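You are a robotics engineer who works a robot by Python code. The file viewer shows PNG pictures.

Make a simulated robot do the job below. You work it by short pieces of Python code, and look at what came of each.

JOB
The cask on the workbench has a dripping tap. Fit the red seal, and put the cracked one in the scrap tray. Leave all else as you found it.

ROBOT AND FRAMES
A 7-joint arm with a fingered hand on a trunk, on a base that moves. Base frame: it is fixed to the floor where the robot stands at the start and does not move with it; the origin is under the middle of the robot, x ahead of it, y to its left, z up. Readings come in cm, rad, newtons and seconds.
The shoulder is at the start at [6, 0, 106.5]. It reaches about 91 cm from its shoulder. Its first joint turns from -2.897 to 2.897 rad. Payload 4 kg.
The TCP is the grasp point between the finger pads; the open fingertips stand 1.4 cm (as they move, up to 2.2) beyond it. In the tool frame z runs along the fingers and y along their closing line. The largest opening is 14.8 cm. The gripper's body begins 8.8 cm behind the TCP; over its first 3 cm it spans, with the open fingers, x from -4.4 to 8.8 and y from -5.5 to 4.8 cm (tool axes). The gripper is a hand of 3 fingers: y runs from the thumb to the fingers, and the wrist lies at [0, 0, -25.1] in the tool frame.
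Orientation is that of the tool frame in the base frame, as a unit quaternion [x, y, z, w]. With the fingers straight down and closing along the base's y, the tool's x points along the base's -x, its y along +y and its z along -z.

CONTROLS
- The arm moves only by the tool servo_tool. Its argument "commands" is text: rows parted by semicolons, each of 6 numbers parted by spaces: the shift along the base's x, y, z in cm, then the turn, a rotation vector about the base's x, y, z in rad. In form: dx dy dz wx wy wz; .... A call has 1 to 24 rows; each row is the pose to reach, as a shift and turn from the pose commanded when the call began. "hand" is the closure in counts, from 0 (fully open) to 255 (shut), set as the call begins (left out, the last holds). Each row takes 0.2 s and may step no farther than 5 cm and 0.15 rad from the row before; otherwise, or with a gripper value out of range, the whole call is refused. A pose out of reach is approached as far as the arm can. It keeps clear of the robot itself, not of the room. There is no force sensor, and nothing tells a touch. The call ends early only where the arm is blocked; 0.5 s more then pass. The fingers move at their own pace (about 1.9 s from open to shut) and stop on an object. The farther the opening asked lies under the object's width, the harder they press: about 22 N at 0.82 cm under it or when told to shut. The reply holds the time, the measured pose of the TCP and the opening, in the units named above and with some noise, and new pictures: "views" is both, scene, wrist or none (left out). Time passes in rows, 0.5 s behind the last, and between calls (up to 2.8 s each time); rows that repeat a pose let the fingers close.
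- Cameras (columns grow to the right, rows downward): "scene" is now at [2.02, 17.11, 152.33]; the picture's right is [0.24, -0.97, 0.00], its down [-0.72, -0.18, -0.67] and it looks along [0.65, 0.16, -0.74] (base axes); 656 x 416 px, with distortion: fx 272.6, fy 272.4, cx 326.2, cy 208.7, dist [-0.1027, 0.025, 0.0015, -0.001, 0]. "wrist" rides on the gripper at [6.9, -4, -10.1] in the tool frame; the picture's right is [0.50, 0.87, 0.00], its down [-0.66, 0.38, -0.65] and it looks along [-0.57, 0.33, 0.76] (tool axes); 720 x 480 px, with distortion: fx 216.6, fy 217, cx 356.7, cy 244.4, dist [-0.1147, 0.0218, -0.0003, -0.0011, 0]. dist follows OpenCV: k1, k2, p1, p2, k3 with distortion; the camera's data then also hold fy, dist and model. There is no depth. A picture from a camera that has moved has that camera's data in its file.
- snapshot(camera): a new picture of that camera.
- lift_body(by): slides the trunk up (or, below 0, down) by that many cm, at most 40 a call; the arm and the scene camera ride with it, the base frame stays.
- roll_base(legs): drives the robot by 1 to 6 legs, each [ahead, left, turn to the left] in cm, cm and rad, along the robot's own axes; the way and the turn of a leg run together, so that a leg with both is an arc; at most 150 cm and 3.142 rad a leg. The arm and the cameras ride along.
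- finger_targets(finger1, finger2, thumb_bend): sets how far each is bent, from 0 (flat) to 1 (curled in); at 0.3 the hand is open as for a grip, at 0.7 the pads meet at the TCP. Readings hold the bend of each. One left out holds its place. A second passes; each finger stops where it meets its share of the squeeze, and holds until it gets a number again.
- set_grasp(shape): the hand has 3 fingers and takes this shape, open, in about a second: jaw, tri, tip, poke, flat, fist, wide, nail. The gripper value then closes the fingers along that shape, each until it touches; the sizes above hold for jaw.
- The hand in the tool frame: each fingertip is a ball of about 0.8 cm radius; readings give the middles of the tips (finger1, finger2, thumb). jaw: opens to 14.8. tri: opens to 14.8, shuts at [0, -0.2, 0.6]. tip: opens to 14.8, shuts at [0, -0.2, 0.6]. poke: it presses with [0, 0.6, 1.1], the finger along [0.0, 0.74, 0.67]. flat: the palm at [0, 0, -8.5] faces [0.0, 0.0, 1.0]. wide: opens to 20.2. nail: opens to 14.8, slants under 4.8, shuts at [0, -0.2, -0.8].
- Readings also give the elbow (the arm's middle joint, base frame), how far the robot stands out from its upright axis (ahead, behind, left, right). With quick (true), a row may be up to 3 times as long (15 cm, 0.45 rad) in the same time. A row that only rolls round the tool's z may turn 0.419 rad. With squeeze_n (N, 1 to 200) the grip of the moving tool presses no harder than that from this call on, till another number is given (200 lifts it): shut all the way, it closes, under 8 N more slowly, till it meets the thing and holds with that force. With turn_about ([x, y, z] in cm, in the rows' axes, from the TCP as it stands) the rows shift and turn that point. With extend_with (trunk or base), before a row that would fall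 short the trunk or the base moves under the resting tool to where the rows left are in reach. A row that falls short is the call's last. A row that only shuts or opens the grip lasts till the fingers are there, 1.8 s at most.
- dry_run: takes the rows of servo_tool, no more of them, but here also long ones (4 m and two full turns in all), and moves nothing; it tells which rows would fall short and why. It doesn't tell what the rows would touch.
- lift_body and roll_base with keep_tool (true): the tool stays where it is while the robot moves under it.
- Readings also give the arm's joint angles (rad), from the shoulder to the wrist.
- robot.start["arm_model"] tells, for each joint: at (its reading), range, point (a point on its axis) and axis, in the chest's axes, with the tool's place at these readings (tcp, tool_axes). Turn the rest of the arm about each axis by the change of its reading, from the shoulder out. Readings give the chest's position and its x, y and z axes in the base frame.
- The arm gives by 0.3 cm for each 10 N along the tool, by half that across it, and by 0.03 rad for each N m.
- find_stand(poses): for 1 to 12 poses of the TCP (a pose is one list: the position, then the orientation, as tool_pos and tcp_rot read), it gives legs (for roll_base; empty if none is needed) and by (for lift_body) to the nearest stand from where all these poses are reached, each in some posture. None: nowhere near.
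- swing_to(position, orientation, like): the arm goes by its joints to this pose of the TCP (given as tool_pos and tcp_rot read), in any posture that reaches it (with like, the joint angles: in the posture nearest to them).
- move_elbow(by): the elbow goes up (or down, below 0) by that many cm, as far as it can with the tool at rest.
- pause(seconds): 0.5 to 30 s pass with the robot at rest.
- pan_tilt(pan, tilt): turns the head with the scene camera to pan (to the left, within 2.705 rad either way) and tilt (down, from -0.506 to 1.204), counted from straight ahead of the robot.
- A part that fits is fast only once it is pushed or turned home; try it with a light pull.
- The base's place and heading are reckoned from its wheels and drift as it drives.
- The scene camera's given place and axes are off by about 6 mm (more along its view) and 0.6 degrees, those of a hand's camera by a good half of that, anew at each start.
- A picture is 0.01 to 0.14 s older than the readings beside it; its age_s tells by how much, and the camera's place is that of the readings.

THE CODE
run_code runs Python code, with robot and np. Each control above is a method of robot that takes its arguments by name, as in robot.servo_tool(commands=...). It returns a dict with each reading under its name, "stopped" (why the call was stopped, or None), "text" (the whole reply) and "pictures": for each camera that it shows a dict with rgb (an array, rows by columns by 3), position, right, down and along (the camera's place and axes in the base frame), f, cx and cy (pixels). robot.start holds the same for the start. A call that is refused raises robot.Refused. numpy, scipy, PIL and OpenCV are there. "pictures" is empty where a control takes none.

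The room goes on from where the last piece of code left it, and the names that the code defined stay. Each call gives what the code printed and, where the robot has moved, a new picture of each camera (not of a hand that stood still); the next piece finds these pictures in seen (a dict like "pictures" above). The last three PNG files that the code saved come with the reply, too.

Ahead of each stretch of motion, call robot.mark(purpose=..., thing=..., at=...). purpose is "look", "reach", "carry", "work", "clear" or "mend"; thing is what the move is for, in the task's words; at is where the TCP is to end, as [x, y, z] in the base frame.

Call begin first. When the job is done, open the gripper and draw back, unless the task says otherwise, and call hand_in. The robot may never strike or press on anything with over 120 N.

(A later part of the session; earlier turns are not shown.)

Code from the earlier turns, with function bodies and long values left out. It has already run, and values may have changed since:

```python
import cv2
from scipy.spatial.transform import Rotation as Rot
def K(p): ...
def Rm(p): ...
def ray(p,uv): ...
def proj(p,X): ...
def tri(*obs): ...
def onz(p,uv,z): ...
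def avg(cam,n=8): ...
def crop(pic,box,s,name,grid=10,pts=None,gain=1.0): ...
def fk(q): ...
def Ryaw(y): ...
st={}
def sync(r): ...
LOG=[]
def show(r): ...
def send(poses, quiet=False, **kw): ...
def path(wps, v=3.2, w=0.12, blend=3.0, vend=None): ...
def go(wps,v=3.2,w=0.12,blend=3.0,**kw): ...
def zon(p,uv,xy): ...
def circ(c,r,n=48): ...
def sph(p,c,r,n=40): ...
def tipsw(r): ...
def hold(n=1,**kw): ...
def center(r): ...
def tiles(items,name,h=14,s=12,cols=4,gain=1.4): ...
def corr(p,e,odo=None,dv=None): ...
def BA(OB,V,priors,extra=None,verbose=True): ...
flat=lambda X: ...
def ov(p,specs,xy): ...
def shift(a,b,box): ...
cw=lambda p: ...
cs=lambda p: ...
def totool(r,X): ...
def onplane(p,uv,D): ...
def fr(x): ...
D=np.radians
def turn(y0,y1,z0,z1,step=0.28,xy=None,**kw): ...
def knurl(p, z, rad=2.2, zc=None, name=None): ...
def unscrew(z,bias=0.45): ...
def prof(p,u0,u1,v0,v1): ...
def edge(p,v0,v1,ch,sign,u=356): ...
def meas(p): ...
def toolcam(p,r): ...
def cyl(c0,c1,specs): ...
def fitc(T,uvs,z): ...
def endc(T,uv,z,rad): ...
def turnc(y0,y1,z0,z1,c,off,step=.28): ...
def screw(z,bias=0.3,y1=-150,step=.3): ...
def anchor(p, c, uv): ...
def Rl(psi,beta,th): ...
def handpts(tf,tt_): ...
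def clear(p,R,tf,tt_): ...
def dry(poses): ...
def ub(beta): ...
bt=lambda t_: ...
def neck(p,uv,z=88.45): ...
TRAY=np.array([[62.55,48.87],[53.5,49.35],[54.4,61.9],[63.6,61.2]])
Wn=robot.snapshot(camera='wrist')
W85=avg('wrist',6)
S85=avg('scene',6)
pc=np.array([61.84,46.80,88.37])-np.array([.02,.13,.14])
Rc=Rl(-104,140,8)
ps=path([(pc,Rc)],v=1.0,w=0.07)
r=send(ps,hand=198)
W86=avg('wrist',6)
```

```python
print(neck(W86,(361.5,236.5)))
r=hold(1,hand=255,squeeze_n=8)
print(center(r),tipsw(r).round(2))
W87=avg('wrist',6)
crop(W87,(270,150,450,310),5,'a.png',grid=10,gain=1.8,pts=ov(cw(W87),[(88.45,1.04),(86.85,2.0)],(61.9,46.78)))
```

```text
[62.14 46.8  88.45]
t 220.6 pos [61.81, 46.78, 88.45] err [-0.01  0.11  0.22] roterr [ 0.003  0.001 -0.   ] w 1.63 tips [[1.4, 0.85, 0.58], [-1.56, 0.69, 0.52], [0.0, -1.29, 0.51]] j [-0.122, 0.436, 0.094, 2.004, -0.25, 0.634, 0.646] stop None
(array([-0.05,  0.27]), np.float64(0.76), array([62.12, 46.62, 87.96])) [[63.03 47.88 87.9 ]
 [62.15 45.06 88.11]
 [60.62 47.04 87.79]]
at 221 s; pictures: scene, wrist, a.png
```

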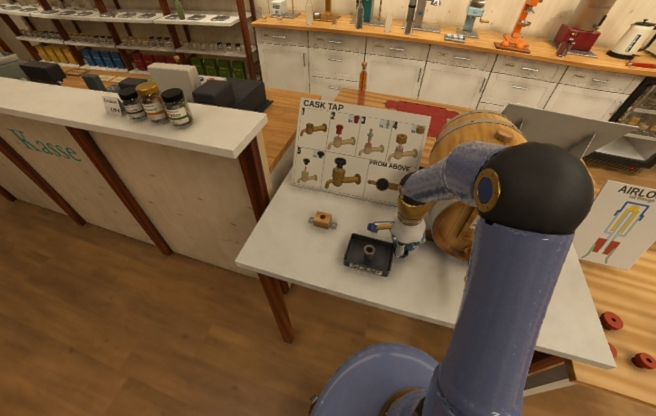

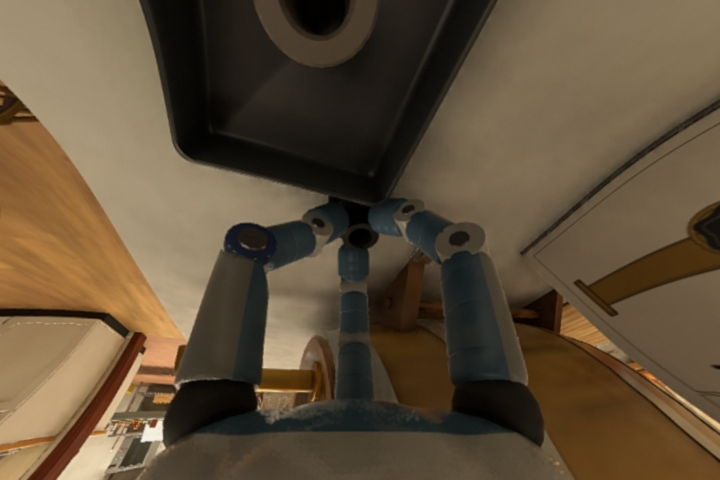

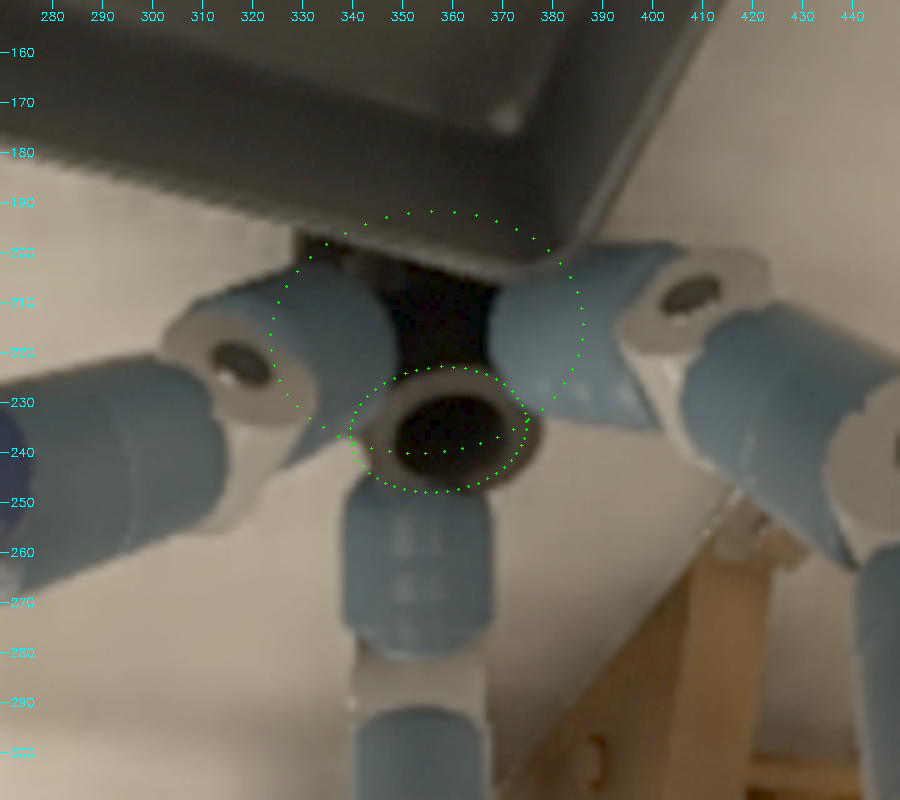

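```python
print(TRAY)
r87=r
Rg=Rot.from_quat(r['tcp_rot']);pg=np.array(r['tool_pos'])
kx=neck(W87,(359.3,236));print(kx)
# knob in tool frame
k_neck=Rg.inv().apply(np.array([62.07,46.70,88.45])-pg);k_ax=Rg.inv().apply([0,0,-1.])
print(k_neck.round(2),k_ax.round(3))
def knobpts(kn,ax):
    a=np.cross(ax,[1,0,0.01]);a/=np.linalg.norm(a);b=np.cross(ax,a)
    return np.array([kn+ax*h+rad*(a*np.cos(t)+b*np.sin(t)) for h,rad in ((0,1.04),(1.6,1.78),(1.9,2.08),(2.7,2.08),(3.0,1.78)) for t in np.linspace(0,2*np.pi,32,endpoint=False)])
KP=knobpts(k_neck,k_ax)
Wt=np.array([[*(TRAY[i]+(TRAY[(i+1)%4]-TRAY[i])*f),z] for i in range(4) for f in np.linspace(0,1,60) for z in (86,86.5,87,87.5,88,88.4)]+[[58.3,55.3,89.6]])
def kclear(p,R):
    P=np.array(p)+R.apply(KP);return round(P[:,2].min()-85.5,2),round(np.linalg.norm(P[:,None]-Wt,axis=2).min(),2)
off=np.array([-.01,.11,.2])
ps=path([(st['p']+[-.8,-.35,2],st['R']),(st['p']+[-2.5,-.2,4.2],st['R'])],v=1.2,blend=1)
for p,R in ps: print(p.round(2),clear(p+off,R,1.7,1.3),kclear(p+off,R))
```

```text
[[62.55 48.87]
 [53.5  49.35]
 [54.4  61.9 ]
 [63.6  61.2 ]]
[62.02 46.82 88.45]
[-0.01  0.27  0.03] [ 0.059 -0.124  0.991]
[61.73 46.63 88.46] {'table': 1.6, 'cask': 1.2, 'tray': 0.0, 'block': 15.8, 'tap': 12.5} (np.float64(0.15), np.float64(0.17))
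[61.46 46.51 89.14] {'table': 2.2, 'cask': 1.0, 'tray': 0.3, 'block': 16.3, 'tap': 12.2} (np.float64(0.83), np.float64(0.31))
[61.05 46.39 90.03] {'table': 3.1, 'cask': 0.8, 'tray': 0.9, 'block': 17.1, 'tap': 11.9} (np.float64(1.73), np.float64(0.45))
[60.52 46.37 90.87] {'table': 4.0, 'cask': 0.7, 'tray': 1.6, 'block': 17.8, 'tap': 11.6} (np.float64(2.56), np.float64(0.5))
[59.92 46.42 91.65] {'table': 4.7, 'cask': 0.9, 'tray': 2.3, 'block': 18.5, 'tap': 11.3} (np.float64(3.35), np.float64(0.88))
[59.47 46.46 92.24] {'table': 5.3, 'cask': 1.1, 'tray': 2.8, 'block': 19.1, 'tap': 11.1} (np.float64(3.93), np.float64(1.28))
[59.32 46.47 92.43] {'table': 5.5, 'cask': 1.2, 'tray': 3.0, 'block': 19.3, 'tap': 11.1} (np.float64(4.13), np.float64(1.44))
at 221 s; pictures: none, as the robot has not moved
```

```python
for uv in [(0,187),(85,223),(170,254),(250,274)]: print(uv,onz(cs(S85),uv,0))
for z in (95,105,115): print(z,onz(cs(S85),(236,152),z),onz(cs(S85),(0,104),z))
for uv in [(236,260),(292,168),(400,320)]: print(uv,onz(cs(S85),uv,85.5))
p0=st['p'].copy()
wps=[(p0+[-.85,-.3,2],st['R']),(p0+[-2.8,0,4.5],st['R']),([57.5,53,94.3],Rl(-70,145,12)),([56.5,64,93.8],Rl(0,145,35)),([56,72,91.5],Rl(48,145,62)),([56,74,89.2],Rl(55,145,70))]
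ps=path(wps,v=2.6,w=0.13,blend=2)
for p,R in ps: print(p.round(2),clear(p+off,R,1.7,1.3),kclear(p+off,R))
print(len(ps));print(dry(ps[1::2]+[ps[-1]]))
```

```text
(0, 187) [102.61 381.77   0.  ]
(85, 223) [ 89.   265.54   0.  ]
(170, 254) [ 82.82 181.85   0.  ]
(250, 274) [ 83.28 122.88   0.  ]
95 [ 83.5  107.36  95.  ] [ 94.71 248.39  95.  ]
105 [ 71.54  98.71 105.  ] [ 80.79 215.21 105.  ]
115 [ 59.58  90.07 115.  ] [ 66.88 182.02 115.  ]
(236, 260) [47.94 92.06 85.5 ]
(292, 168) [90.5 89.6 85.5]
(400, 320) [42.02 45.37 85.5 ]
[61.57 46.58 88.81] {'table': 1.9, 'cask': 1.1, 'tray': 0.1, 'block': 16.1, 'tap': 12.3} (np.float64(0.51), np.float64(0.24))
[60.73 46.43 90.5 ] {'table': 3.6, 'cask': 0.8, 'tray': 1.2, 'block': 17.5, 'tap': 11.7} (np.float64(2.19), np.float64(0.42))
[59.24 46.89 92.43] {'table': 5.5, 'cask': 1.5, 'tray': 2.9, 'block': 19.0, 'tap': 11.4} (np.float64(4.13), np.float64(1.28))
[58.69 48.05 93.07] {'table': 6.2, 'cask': 2.5, 'tray': 3.4, 'block': 18.1, 'tap': 12.7} (np.float64(4.73), np.float64(1.84))
[58.38 49.35 93.39] {'table': 6.5, 'cask': 3.7, 'tray': 3.6, 'block': 17.0, 'tap': 14.2} (np.float64(5.01), np.float64(2.19))
[58.06 50.65 93.72] {'table': 6.8, 'cask': 5.2, 'tray': 3.9, 'block': 16.1, 'tap': 15.8} (np.float64(5.3), np.float64(2.6))
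[57.76 51.96 94.01] {'table': 7.1, 'cask': 6.8, 'tray': 3.4, 'block': 15.4, 'tap': 17.5} (np.float64(5.56), np.float64(2.22))
[57.53 53.25 94.18] {'table': 7.3, 'cask': 8.4, 'tray': 3.2, 'block': 14.6, 'tap': 19.2} (np.float64(5.68), np.float64(1.68))
[57.39 54.33 94.22] {'table': 7.2, 'cask': 10.1, 'tray': 3.3, 'block': 14.0, 'tap': 20.0} (np.float64(5.64), np.float64(1.65))
[57.28 55.41 94.19] {'table': 7.1, 'cask': 11.8, 'tray': 3.5, 'block': 13.4, 'tap': 20.8} (np.float64(5.54), np.float64(2.02))
[57.18 56.49 94.14] {'table': 7.0, 'cask': 13.5, 'tray': 3.7, 'block': 12.9, 'tap': 21.6} (np.float64(5.43), np.float64(2.43))
[57.08 57.57 94.09] {'table': 6.8, 'cask': 15.3, 'tray': 3.9, 'block': 12.5, 'tap': 22.5} (np.float64(5.33), np.float64(2.45))
[56.99 58.65 94.04] {'table': 6.7, 'cask': 16.3, 'tray': 4.1, 'block': 12.2, 'tap': 23.4} (np.float64(5.24), np.float64(2.72))
[56.89 59.73 93.99] {'table': 6.6, 'cask': 17.0, 'tray': 3.7, 'block': 11.7, 'tap': 24.3} (np.float64(5.16), np.float64(2.57))
[56.79 60.81 93.94] {'table': 6.5, 'cask': 17.7, 'tray': 3.6, 'block': 10.8, 'tap': 25.3} (np.float64(5.09), np.float64(2.22))
[56.69 61.89 93.9 ] {'table': 6.4, 'cask': 18.5, 'tray': 3.6, 'block': 10.0, 'tap': 26.3} (np.float64(5.03), np.float64(2.16))
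[56.6  62.97 93.82] {'table': 6.2, 'cask': 19.4, 'tray': 3.8, 'block': 9.3, 'tap': 27.3} (np.float64(4.94), np.float64(2.28))
[56.51 64.05 93.67] {'table': 6.1, 'cask': 20.3, 'tray': 4.0, 'block': 8.7, 'tap': 28.4} (np.float64(4.8), np.float64(2.51))
[56.43 65.12 93.46] {'table': 5.8, 'cask': 21.6, 'tray': 4.4, 'block': 8.2, 'tap': 29.9} (np.float64(4.6), np.float64(2.84))
[56.36 66.17 93.18] {'table': 5.5, 'cask': 22.9, 'tray': 4.8, 'block': 7.8, 'tap': 31.3} (np.float64(4.35), np.float64(3.27))
[56.3  67.22 92.87] {'table': 5.2, 'cask': 24.3, 'tray': 5.3, 'block': 7.5, 'tap': 32.8} (np.float64(4.07), np.float64(3.84))
[56.23 68.27 92.57] {'table': 5.0, 'cask': 25.6, 'tray': 5.9, 'block': 7.4, 'tap': 34.0} (np.float64(3.81), np.float64(4.53))
[56.17 69.32 92.27] {'table': 4.7, 'cask': 26.9, 'tray': 6.6, 'block': 7.3, 'tap': 34.9} (np.float64(3.58), np.float64(5.3))
[56.1  70.37 91.97] {'table': 4.4, 'cask': 28.2, 'tray': 7.3, 'block': 7.3, 'tap': 35.9} (np.float64(3.35), np.float64(6.13))
[56.04 71.4  91.61] {'table': 4.1, 'cask': 29.6, 'tray': 8.0, 'block': 7.3, 'tap': 36.8} (np.float64(3.09), np.float64(6.99))
[56.   72.66 90.72] {'table': 3.3, 'cask': 31.2, 'tray': 8.9, 'block': 7.1, 'tap': 38.1} (np.float64(2.34), np.float64(7.99))
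[56.   73.67 89.58] {'table': 2.1, 'cask': 32.5, 'tray': 9.7, 'block': 7.1, 'tap': 39.4} (np.float64(1.34), np.float64(8.84))
[56.  74.  89.2] {'table': 1.8, 'cask': 32.9, 'tray': 9.9, 'block': 7.1, 'tap': 39.8} (np.float64(1.01), np.float64(9.14))
28
every row is in reach
fingertips at the last pose, as now bent (base frame): [[55.4, 72.8, 88.2], [57.2, 75.2, 88.4], [56.8, 73.6, 90.3]]
at 221 s; pictures: scene, wrist
```

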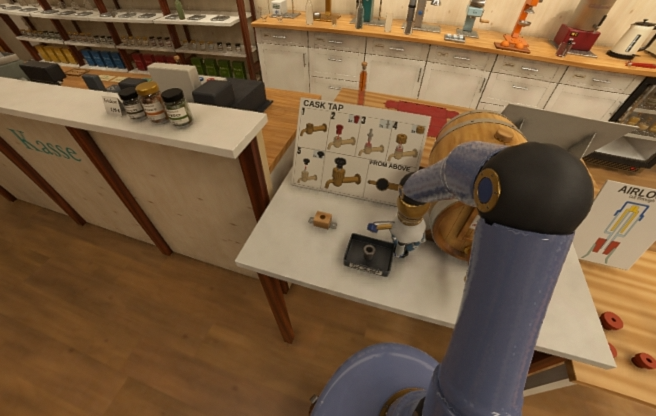

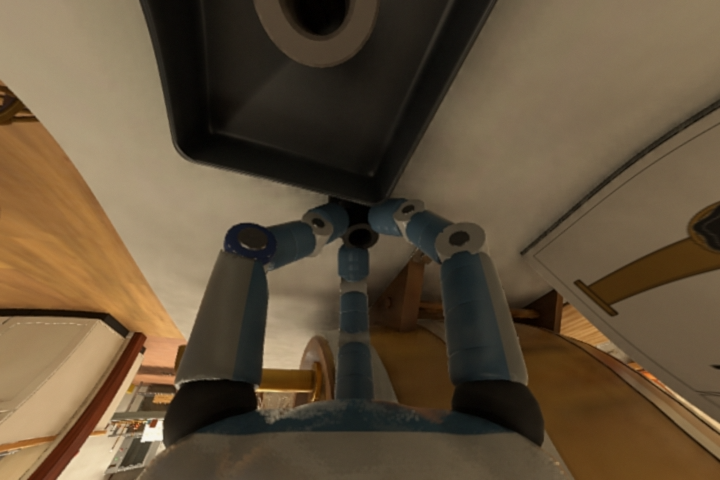

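```python
robot.mark(purpose='mend',thing='tap knob',at=[58.9,46.8,92.9])
r=go([(p0+[-.85,-.3,2],st['R']),(p0+[-2.9,0.1,4.5],st['R'])],v=1.3,blend=1)
print(center(r));r88=r
W88=avg('wrist',6)
crop(W88,(270,150,450,310),5,'a.png',grid=10,gain=1.8,pts=proj(cw(W88),np.array(r['tool_pos'])+Rot.from_quat(r['tcp_rot']).apply(KP)))
```

```text
t 222.4 pos [58.96, 46.89, 92.81] err [0.04 0.12 0.08] roterr [0.003 0.001 0.002] w 1.65 tips [[1.4, 0.85, 0.58], [-1.51, 0.8, 0.6], [0.0, -1.29, 0.51]] j [-0.117, 0.284, 0.113, 2.07, -0.215, 0.717, 0.627] stop None
(array([-0.05,  0.27]), np.float64(0.76), array([59.27, 46.73, 92.29]))
at 222 s; pictures: scene, wrist, a.png
```

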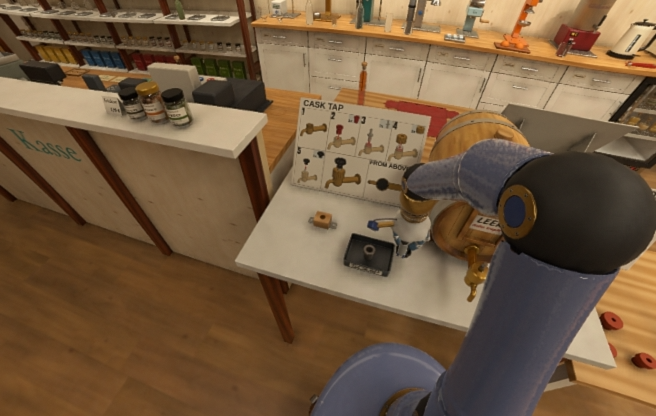

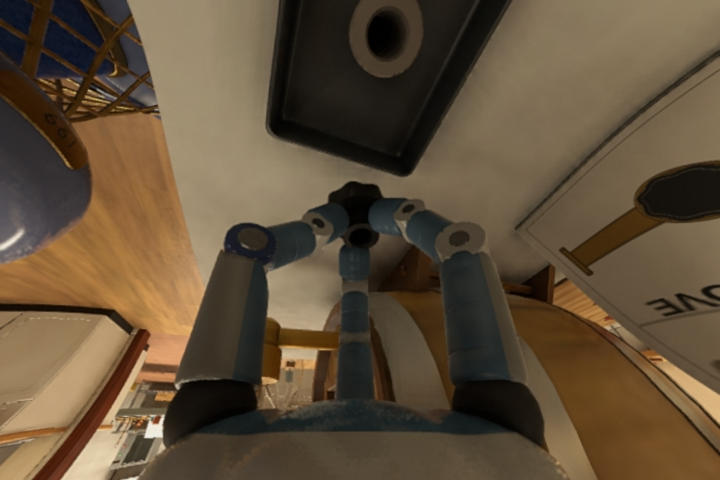

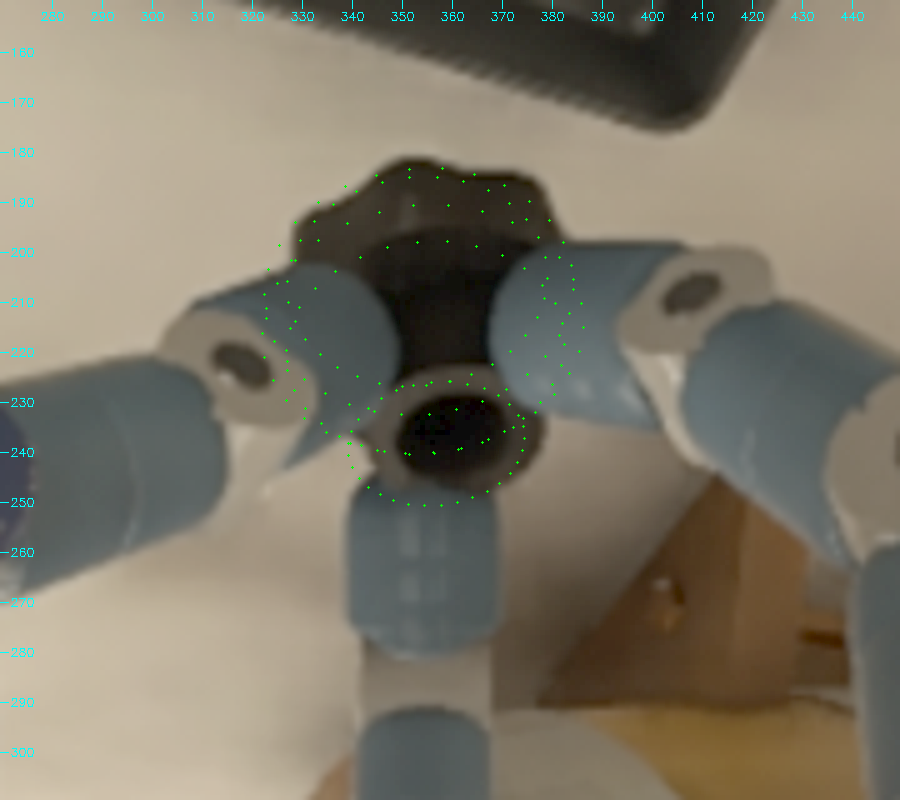

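```python
wps=[([57.6,53,94.4],Rl(-72,145,12)),([56.5,64,93.8],Rl(0,145,35)),([56,72,91.5],Rl(48,145,62)),([56,74,89.2],Rl(55,145,71))]
ps=path(wps,v=2.6,w=0.135,blend=2);print(len(ps),min(kclear(p+off,R)[1] for p,R in ps))
robot.mark(purpose='mend',thing='tap knob',at=[56,74,89.2])
r=send(ps)
print(center(r));r89=r
W89=avg('wrist',6);S89=avg('scene',6)
crop(W89,(270,130,450,290),5,'a.png',grid=10,gain=1.8,pts=proj(cw(W89),np.array(r['tool_pos'])+Rot.from_quat(r['tcp_rot']).apply(KP)))
u,v=proj(cs(S89),r['tool_pos'])[0]
crop(S89,(u-50,v-40,u+50,v+40),9,'b.png',grid=10,gain=1.3)
```

```text
25 1.62
t 228.3 pos [56.02, 74.23, 89.2] err [0.02 0.23 0.  ] roterr [ 0.004  0.    -0.006] w 1.58 tips [[1.4, 0.85, 0.58], [-1.56, 0.92, 0.64], [0.0, -1.29, 0.51]] j [-1.025, 0.983, 0.257, 1.602, -1.33, 1.573, -0.51] stop None
(array([-0.09,  0.3 ]), np.float64(0.79), array([56.44, 74.05, 88.73]))
at 228 s; pictures: scene, wrist, a.png, b.png
```

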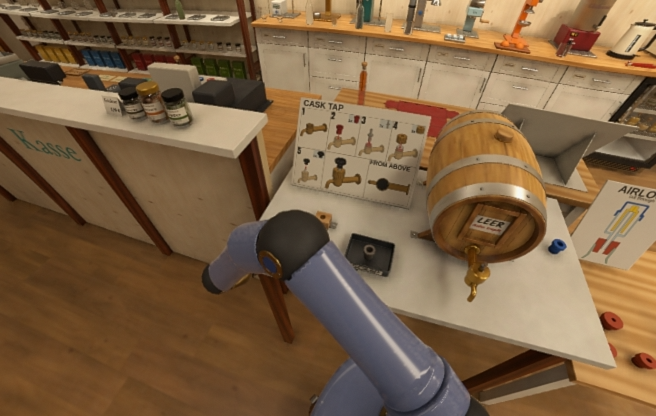

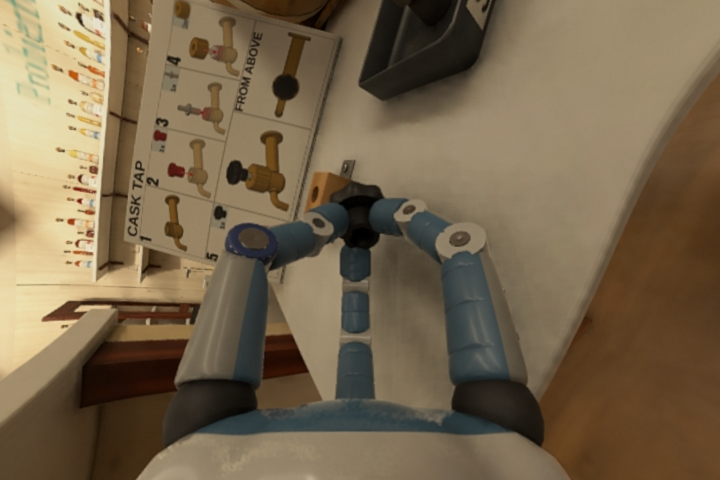

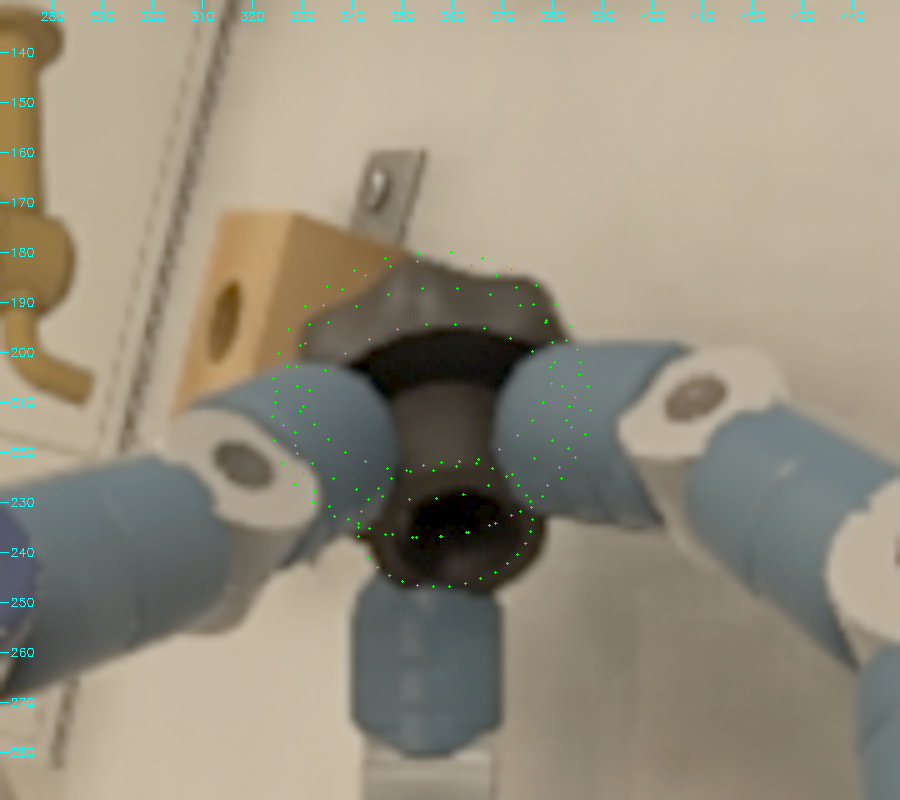

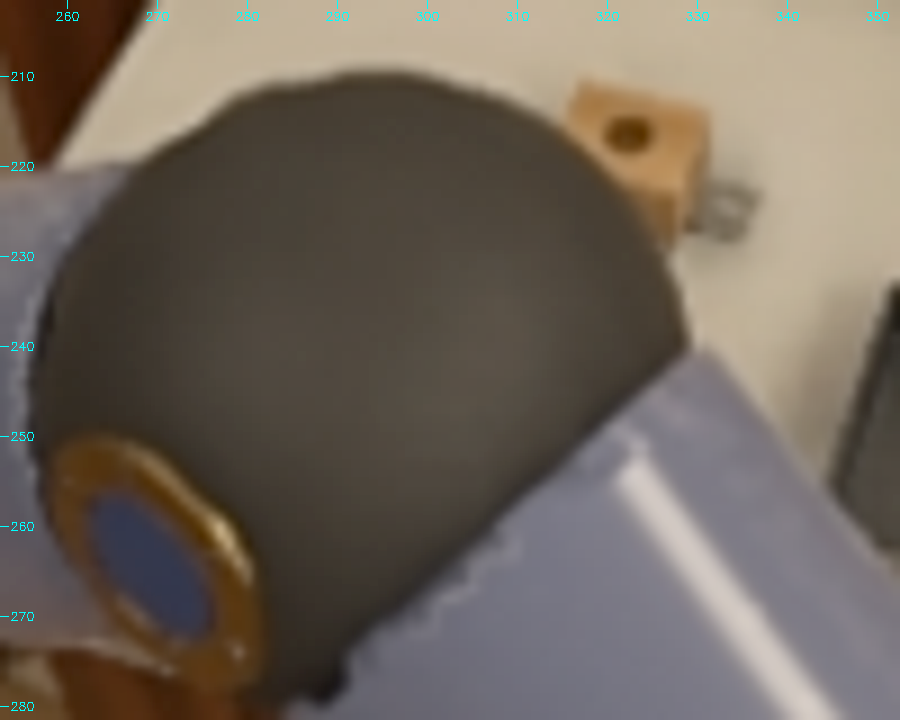

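```python
for th in (68,70,71,72,74):
    R=Rl(55,145,th)
    ax=R.apply(k_ax)
    def low(tf,tt_):
        H=handpts(tf,tt_);P=R.apply(H[:,:3]);return round((P[:,2]-H[:,3]).min(),2)
    print(th,'knob angle',np.degrees(np.arccos(-ax[2])).round(1),'knob low',R.apply(KP)[:,2].min().round(2),'hand low',low(1.7,1.3),low(2.0,3),low(2.3,4))
print(r89['text'])
```

```text
68 knob angle 75.2 knob low -2.97 hand low -2.07 -2.2 -2.34
70 knob angle 77.1 knob low -2.89 hand low -2.14 -2.28 -2.41
71 knob angle 78.1 knob low -2.86 hand low -2.17 -2.31 -2.45
72 knob angle 79.1 knob low -2.82 hand low -2.22 -2.34 -2.49
74 knob angle 81.1 knob low -2.74 hand low -2.39 -2.48 -2.57
time_s: 228.3
tool_pos: [56.02, 74.23, 89.2]
tcp_rot: [-0.373, 0.724, -0.514, 0.267]
gripper_width: 1.58
shape: jaw
bend: [0.65, 0.65, 0.66]
fingertips: [[1.4, 0.85, 0.58], [-1.56, 0.92, 0.64], [0.0, -1.29, 0.51]]
joint angles: [-1.025, 0.983, 0.257, 1.602, -1.33, 1.573, -0.51]
elbow: [33.52, 66.61, 122.11]
joints allow a turn about the tool's z of: [4.189, -2.443]
trunk travel left (down, up): [-50.0, 9.0]
robot x, y, heading: [12.39, 40.78, 0.006]
stands out: [45.6, 33.4, 53.6, 29.3]
chest position: [12.87, 40.75, 106.44]
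chest axes: [[1.0, 0.0013, -0.0001], [-0.0013, 1.0, -0.0004], [0.0001, 0.0004, 1.0]]
head pan, tilt: [0.244, 0.838]
at 228 s; pictures: none, as the robot has not moved
```

```python
robot.mark(purpose='mend',thing='tap knob',at=[56,74.2,88.08])
r=go([([56,74,88.08],Rl(55,145,72))],v=0.45)
print(center(r));r90=r
W90=avg('wrist',6)
crop(W90,(270,130,450,290),5,'a.png',grid=10,gain=1.8,pts=proj(toolcam(W89,r89),KP))
```

```text
t 229.6 pos [56.01, 74.25, 88.17] err [0.01 0.25 0.09] roterr [0.    0.002 0.   ] w 1.56 tips [[1.4, 0.85, 0.58], [-1.56, 0.92, 0.64], [0.0, -1.29, 0.51]] j [-1.037, 1.016, 0.244, 1.595, -1.344, 1.576, -0.492] stop None
(array([-0.09,  0.3 ]), np.float64(0.79), array([56.44, 74.07, 87.71]))
at 230 s; pictures: scene, wrist, a.png
```

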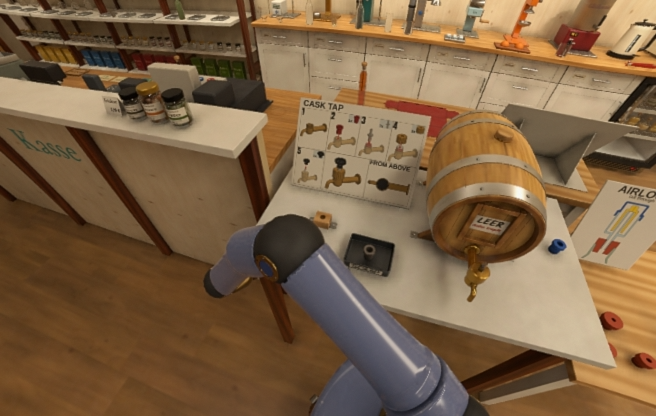

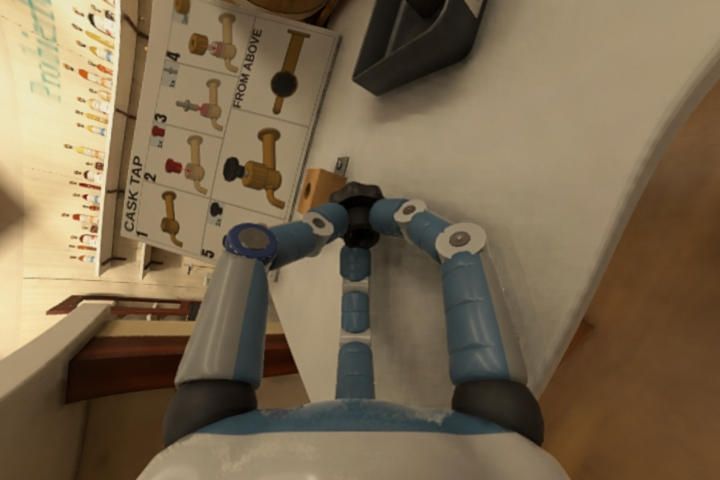

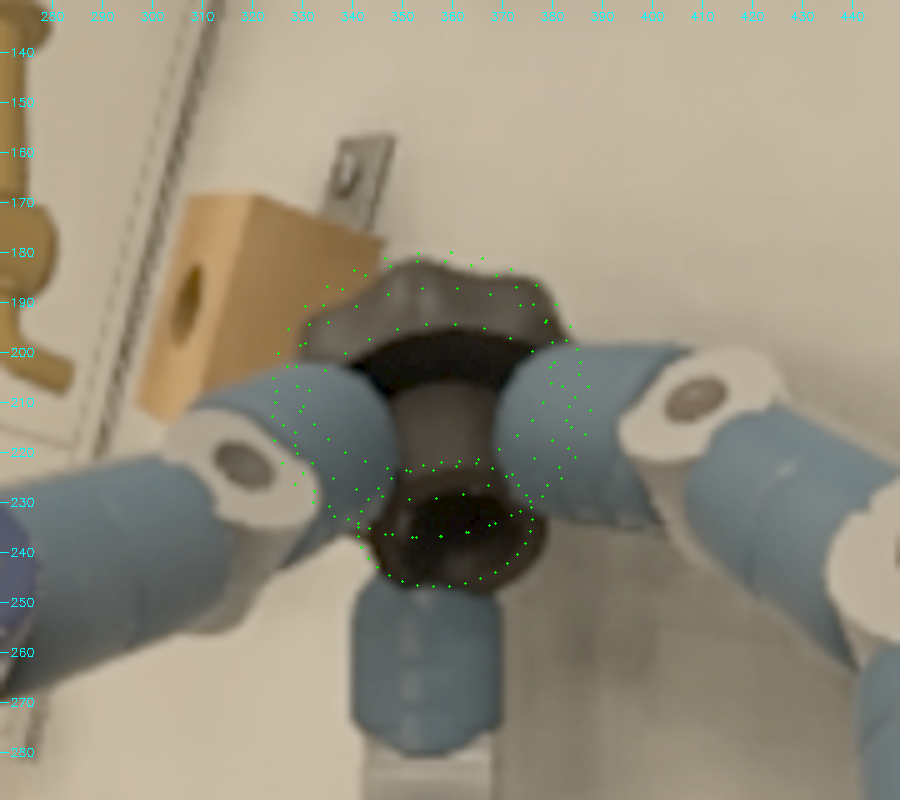

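```python
print(shift(W89,W90,(335,178,385,203)),shift(W89,W90,(342,222,380,248)))
r=go([([56,74,87.8],Rl(55,145,72))],v=0.3)
print(center(r));r91=r
W91=avg('wrist',6)
print(shift(W89,W91,(348,178,385,203)),shift(W89,W91,(342,222,380,248)))
crop(W91,(270,130,450,290),5,'a.png',grid=10,gain=1.8,pts=proj(toolcam(W89,r89),KP))
```

```text
(array([0., 0.]), 0.982) (array([0.5 , 0.25]), 0.946)
t 230.4 pos [56.02, 74.12, 87.99] err [0.02 0.12 0.19] roterr [-0.003 -0.001  0.004] w 1.55 tips [[1.4, 0.85, 0.58], [-1.56, 0.92, 0.64], [0.0, -1.29, 0.51]] j [-1.038, 1.021, 0.243, 1.593, -1.346, 1.574, -0.487] stop None
(array([-0.09,  0.3 ]), np.float64(0.79), array([56.45, 73.94, 87.53]))
(array([-1.75, -0.75]), 0.966) (array([ 0.25, -0.25]), 0.925)
at 230 s; pictures: scene, wrist, a.png
```

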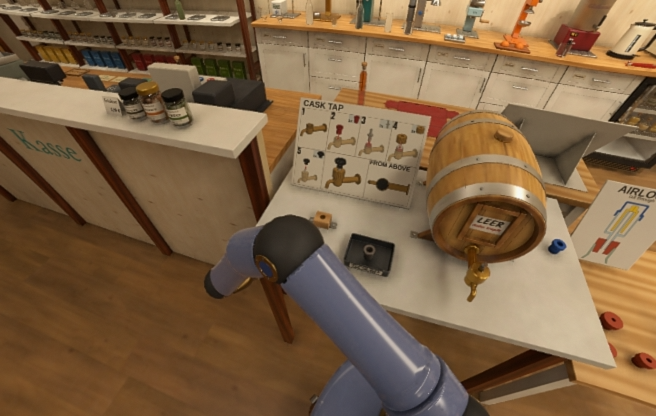

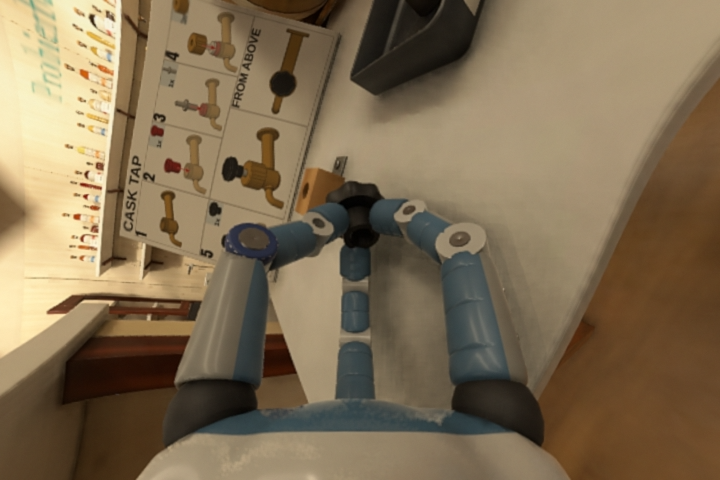

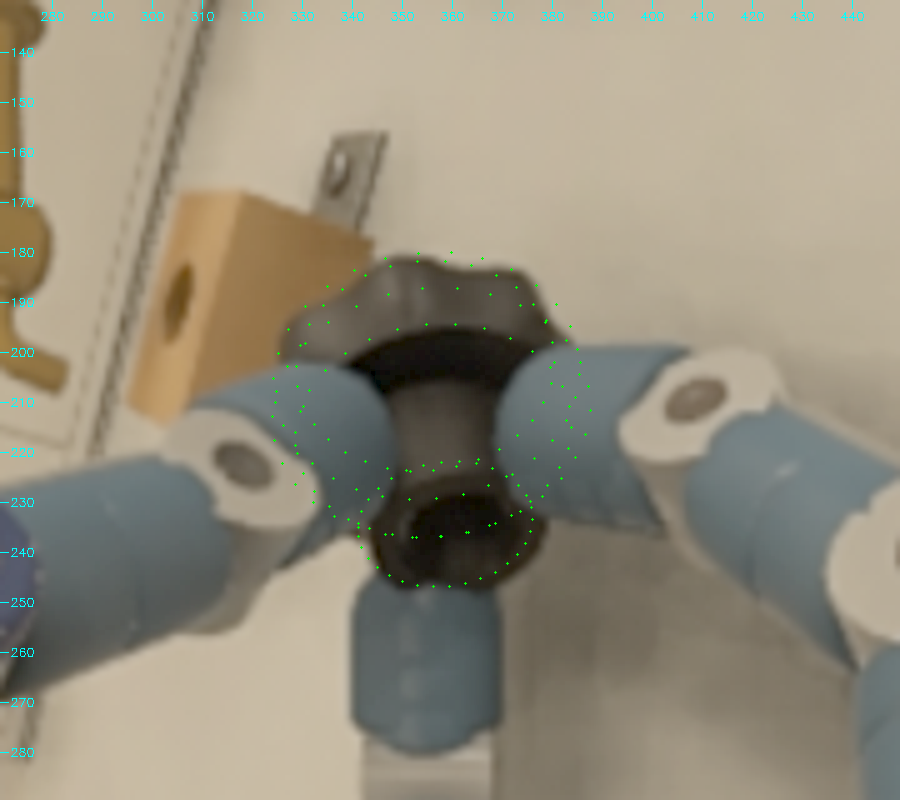

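```python
R=st['R'];p=st['p'].copy();zt=R.apply([0,0,1.])
robot.mark(purpose='mend',thing='tap knob',at=list((p-2.4*zt+[0,0,.2]).round(1)))
r=send([(p+[0,0,.06],R),(p+[0,0,.12],R),(p+[0,0,.15],R),(p+[0,0,.15]-.25*zt,R),(p+[0,0,.15]-.8*zt,R),(p+[0,0,.15]-1.6*zt,R),(p+[0,0,.2]-2.4*zt,R)],hand=207)
r92=r
W92=avg('wrist',6)
crop(W92,(270,130,450,290),5,'a.png',grid=10,gain=1.8)
```

```text
t 233.1 pos [54.13, 75.31, 88.92] err [-0.    0.    0.18] roterr [-0.001  0.002  0.002] w 2.89 tips [[1.95, 1.02, 0.56], [-1.83, 1.17, 0.66], [-0.07, -2.16, 0.58]] j [-1.072, 1.011, 0.26, 1.578, -1.312, 1.611, -0.497] stop None
at 233 s; pictures: scene, wrist, a.png
```

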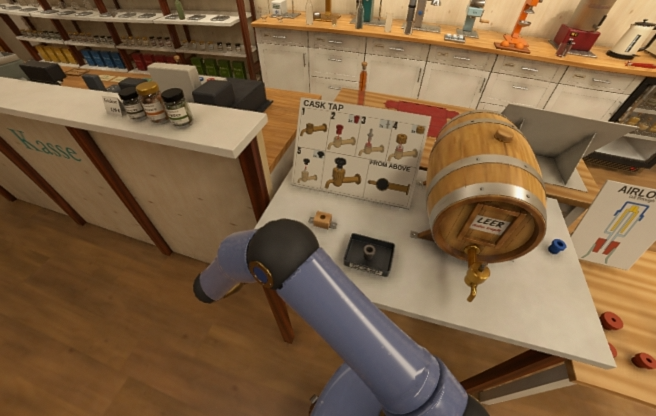

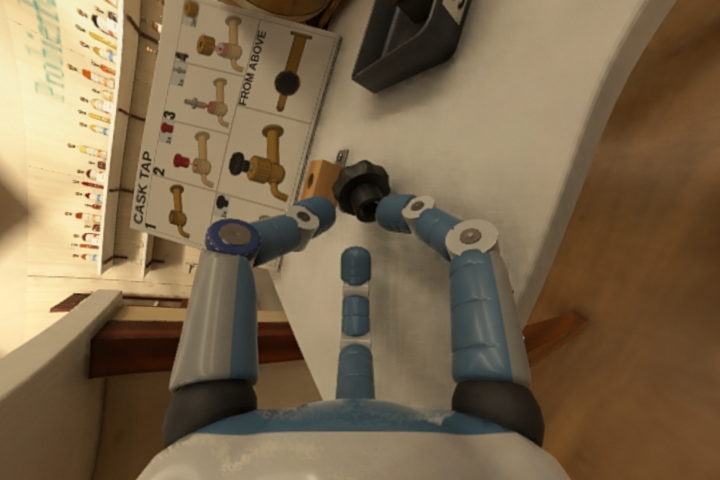

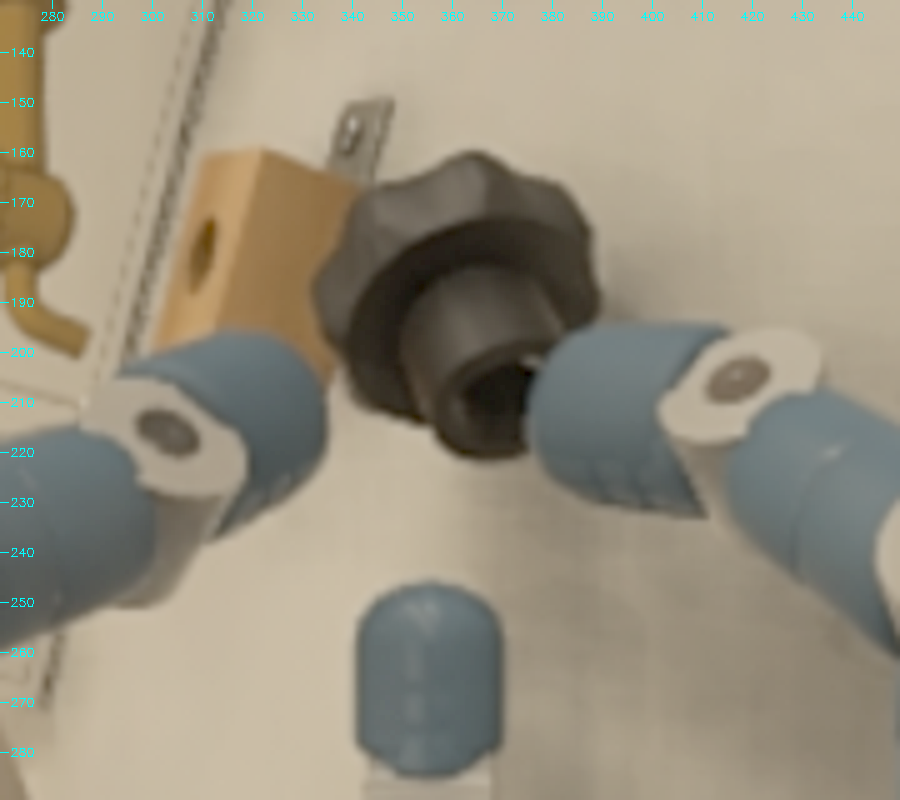

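```python
p=st['p'].copy()
ps=path([(p+[0,0,3.0],Rl(55,145,58)),([56.0,74.0,93.2],Rl(55,145,28)),([57.5,73.1,92.5],Rl(55,145,0))],v=2,w=0.135,blend=1.5)
kn=np.array([56.1,74.1,87.45]);KW=knobpts(kn,np.array([*ub(-35)[:2],0]))
def hk(p,R,tf,tt_,KW):
    H=handpts(tf,tt_);P=np.array(p)+R.apply(H[:,:3]);return round((np.linalg.norm(P[:,None]-KW,axis=2).min(1)-H[:,3]).min(),2)
for q,R in ps: print(q.round(1),clear(q,R,3.3,3.3),hk(q,R,3.3,3.3,KW))
robot.mark(purpose='mend',thing='tap knob',at=[57.5,73.1,92.5])
r=send(ps,hand=180);r93=r
W93=avg('wrist',6);S93=avg('scene',6)
crop(W93,(290,110,430,250),6,'a.png',grid=10,gain=1.8,pts=proj(cw(W93),KW))
u,v=proj(cs(S93),kn)[0]
crop(S93,(u-35,v-30,u+35,v+30),12,'b.png',grid=10,gain=1.3)
```

```text
[54.1 75.3 89.1] {'table': 0.8, 'cask': 33.7, 'tray': 10.4, 'block': 9.0, 'tap': 40.5} 2.0
[54.1 75.3 90.2] {'table': 2.1, 'cask': 33.3, 'tray': 10.5, 'block': 9.2, 'tap': 40.5} 2.25
[54.4 75.2 91.6] {'table': 3.6, 'cask': 32.6, 'tray': 10.6, 'block': 9.2, 'tap': 40.4} 2.72
[54.7 74.9 92.1] {'table': 4.1, 'cask': 32.0, 'tray': 10.5, 'block': 9.1, 'tap': 39.3} 2.9
[55.1 74.7 92.5] {'table': 4.6, 'cask': 31.1, 'tray': 10.4, 'block': 8.6, 'tap': 38.2} 3.04
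[55.5 74.4 92.8] {'table': 5.0, 'cask': 29.5, 'tray': 10.3, 'block': 8.2, 'tap': 37.1} 3.2
[56. 74. 93.] {'table': 5.3, 'cask': 27.8, 'tray': 10.2, 'block': 7.6, 'tap': 35.9} 3.33
[56.4 73.8 93. ] {'table': 5.5, 'cask': 26.2, 'tray': 10.0, 'block': 6.9, 'tap': 34.7} 3.32
[56.8 73.5 92.8] {'table': 5.5, 'cask': 24.6, 'tray': 9.9, 'block': 6.2, 'tap': 33.6} 3.01
[57.1 73.3 92.7] {'table': 5.5, 'cask': 23.1, 'tray': 9.7, 'block': 5.6, 'tap': 32.5} 2.69
[57.4 73.2 92.5] {'table': 5.5, 'cask': 22.1, 'tray': 9.5, 'block': 5.1, 'tap': 31.8} 2.51
[57.5 73.1 92.5] {'table': 5.6, 'cask': 21.7, 'tray': 9.4, 'block': 4.9, 'tap': 31.5} 2.47
t 235.9 pos [57.48, 73.27, 92.55] err [-0.02  0.17  0.05] roterr [ 0.001 -0.002  0.002] w 4.41 tips [[2.62, 1.46, 0.62], [-2.61, 1.49, 0.56], [-0.03, -2.98, 0.53]] j [-0.183, 0.71, 0.761, 1.578, -0.539, 1.072, -1.442] stop None
at 236 s; pictures: scene, wrist, a.png, b.png
```

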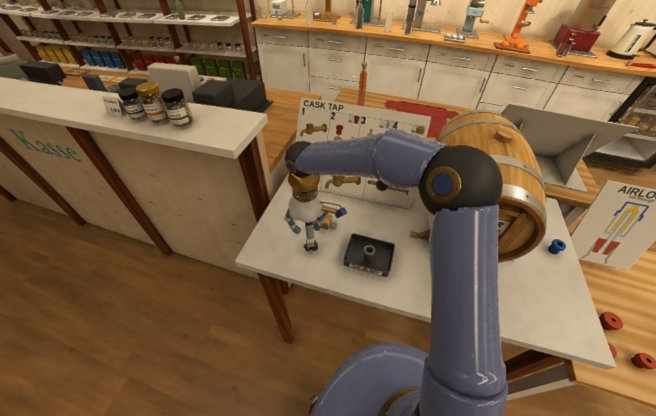

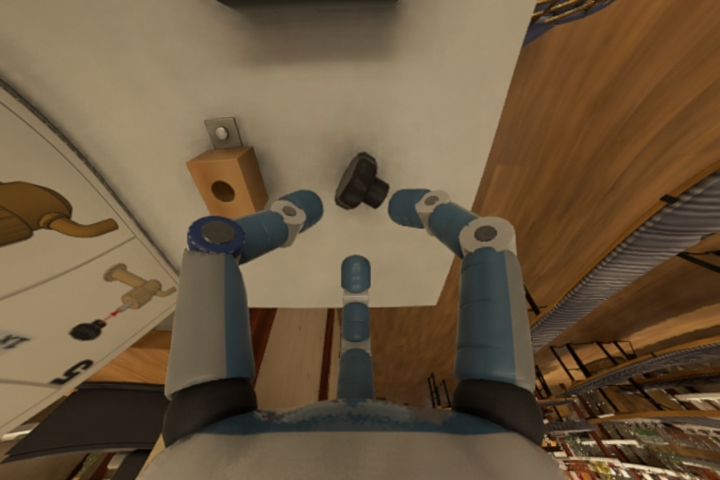

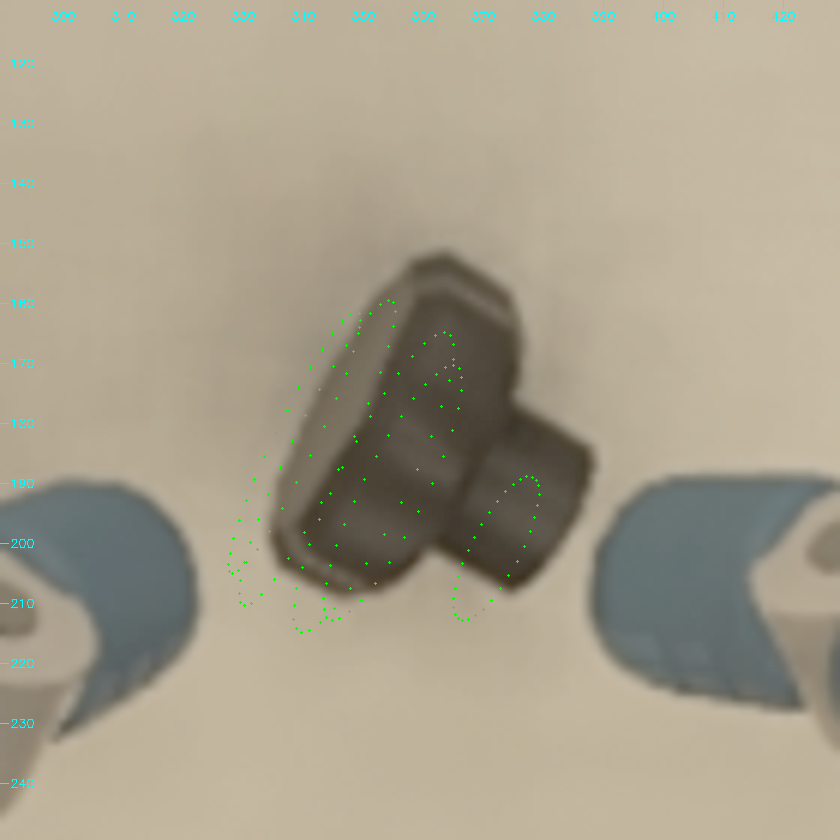

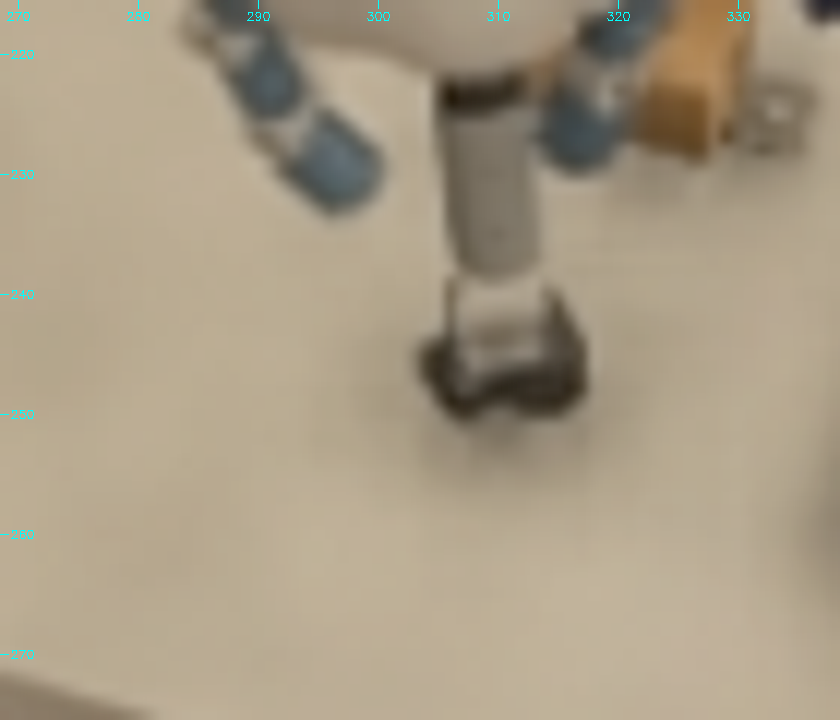

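```python
from scipy.optimize import minimize
from scipy.ndimage import gaussian_filter
def kmesh(kn,ax,roll,sh=(1.04,1.6,3.0,1.975,0.105,0.2,0.25)):
    rn,hn,L,rd,amp,bv,br=sh
    ax=np.array(ax)/np.linalg.norm(ax)
    a=np.cross(ax,[0.013,0.02,1] if abs(ax[2])<.9 else [1,0,0]);a/=np.linalg.norm(a);b=np.cross(ax,a)
    t=np.linspace(0,2*np.pi,48,endpoint=False);lob=rd+amp*np.cos(8*(t-roll))
    prof=[(0,rn+0*t),(hn,rn+0*t),(hn,rd-amp-br+0.1+0*t),(hn+bv,lob),(L-bv,lob),(L,rd-amp-br+0.1+0*t)]
    return np.array([kn+ax*h+rr[:,None]*(np.cos(t)[:,None]*a+np.sin(t)[:,None]*b) for h,rr in prof])
def sil(p,M,box,ss=6):
    x0,y0,x1,y1=box;uv=proj(p,M.reshape(-1,3)).reshape(M.shape[0],-1,2)
    q=(((uv-[x0,y0]+.5)*ss-.5)*16).round().astype(np.int32)
    im=np.zeros(((y1-y0)*ss,(x1-x0)*ss),np.uint8)
    for i in range(len(q)):
        cv2.fillPoly(im,[q[i]],255,8,4)
        if i:
            for j in range(q.shape[1]): cv2.fillConvexPoly(im,np.array([q[i,j],q[i,j-1],q[i-1,j-1],q[i-1,j]]),255,8,4)
    return cv2.resize(im,(x1-x0,y1-y0),interpolation=cv2.INTER_AREA)/255.
def dark(p,box,lo,hi):
    x0,y0,x1,y1=box;g=p['rgb'][y0:y1,x0:x1].astype(float)
    return np.clip((hi-g[...,0])/(hi-lo),0,1),g
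b93=(326,144,394,216);b92=(326,152,396,228)
print(W93['rgb'][170,350],W93['rgb'][150,340],W93['rgb'][190,360],W92['rgb'][170,365],W92['rgb'][190,320],W92['rgb'][160,380],W92['rgb'][210,390])
m93,g93=dark(W93,b93,75,125);m92,g92=dark(W92,b92,75,125)
w93=(g93[...,2]<g93[...,0]+3);w92=(g92[...,2]<g92[...,0]+6)
w93=cv2.erode(w93.astype(np.uint8),np.ones((5,5)));w92=cv2.erode(w92.astype(np.uint8),np.ones((5,5)));w92[:,:8]=0
def axf(az,el): return np.array([np.cos(az)*np.cos(el),np.sin(az)*np.cos(el),np.sin(el)])
c93,c92=cw(W93),cw(W92)
def cost(x):
    M=kmesh(x[:3],axf(x[3],x[4]),x[5])
    return (((gaussian_filter(sil(c93,M,b93),.6)-m93)*w93)**2).sum()+(((gaussian_filter(sil(c92,M,b92),.6)-m92)*w92)**2).sum()
best=None
for roll in (0,.26,.52):
  for el in (0,0.4):
    x0=np.array([55.3,73.8,87.4-el*2,D(-35),el,roll])
    s=minimize(cost,x0,method='Nelder-Mead',options=dict(initial_simplex=np.vstack([x0,x0+np.diag([.4,.4,.3,.15,.15,.2])]),maxfev=350,xatol=.005,fatol=.05))
    print(s.x.round(2),np.degrees(s.x[3:5]).round(1),round(s.fun,1))
    if best is None or s.fun<best.fun: best=s
x=best.x;M=kmesh(x[:3],axf(x[3],x[4]),x[5]);print('low',M[...,2].min())
crop(W93,(310,130,410,230),8,'a.png',gain=1.8,pts=proj(c93,M.reshape(-1,3)))
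crop(W92,(310,140,410,240),8,'b.png',gain=1.8,pts=proj(c92,M.reshape(-1,3)))
```

```text
[66 57 43] [126 111  86] [31 26 18] [55 48 38] [102  65  30] [151 134 105] [54 63 64]
[55.43 73.69 87.2  -0.67  0.09  0.41] [-38.7   5.2] 515.2
[55.41 73.72 87.19 -0.68  0.1   0.4 ] [-39.1   6. ] 518.0
[55.43 73.7  87.18 -0.67  0.11  0.43] [-38.6   6.1] 514.0
[55.43 73.7  87.19 -0.68  0.1   0.38] [-38.8   5.5] 514.7
[55.44 73.72 87.21 -0.69  0.1   0.53] [-39.5   5.6] 514.8
[55.43 73.69 87.2  -0.68  0.11  0.5 ] [-38.9   6. ] 510.5
low 85.40723518603096
at 236 s; pictures: a.png, b.png
```

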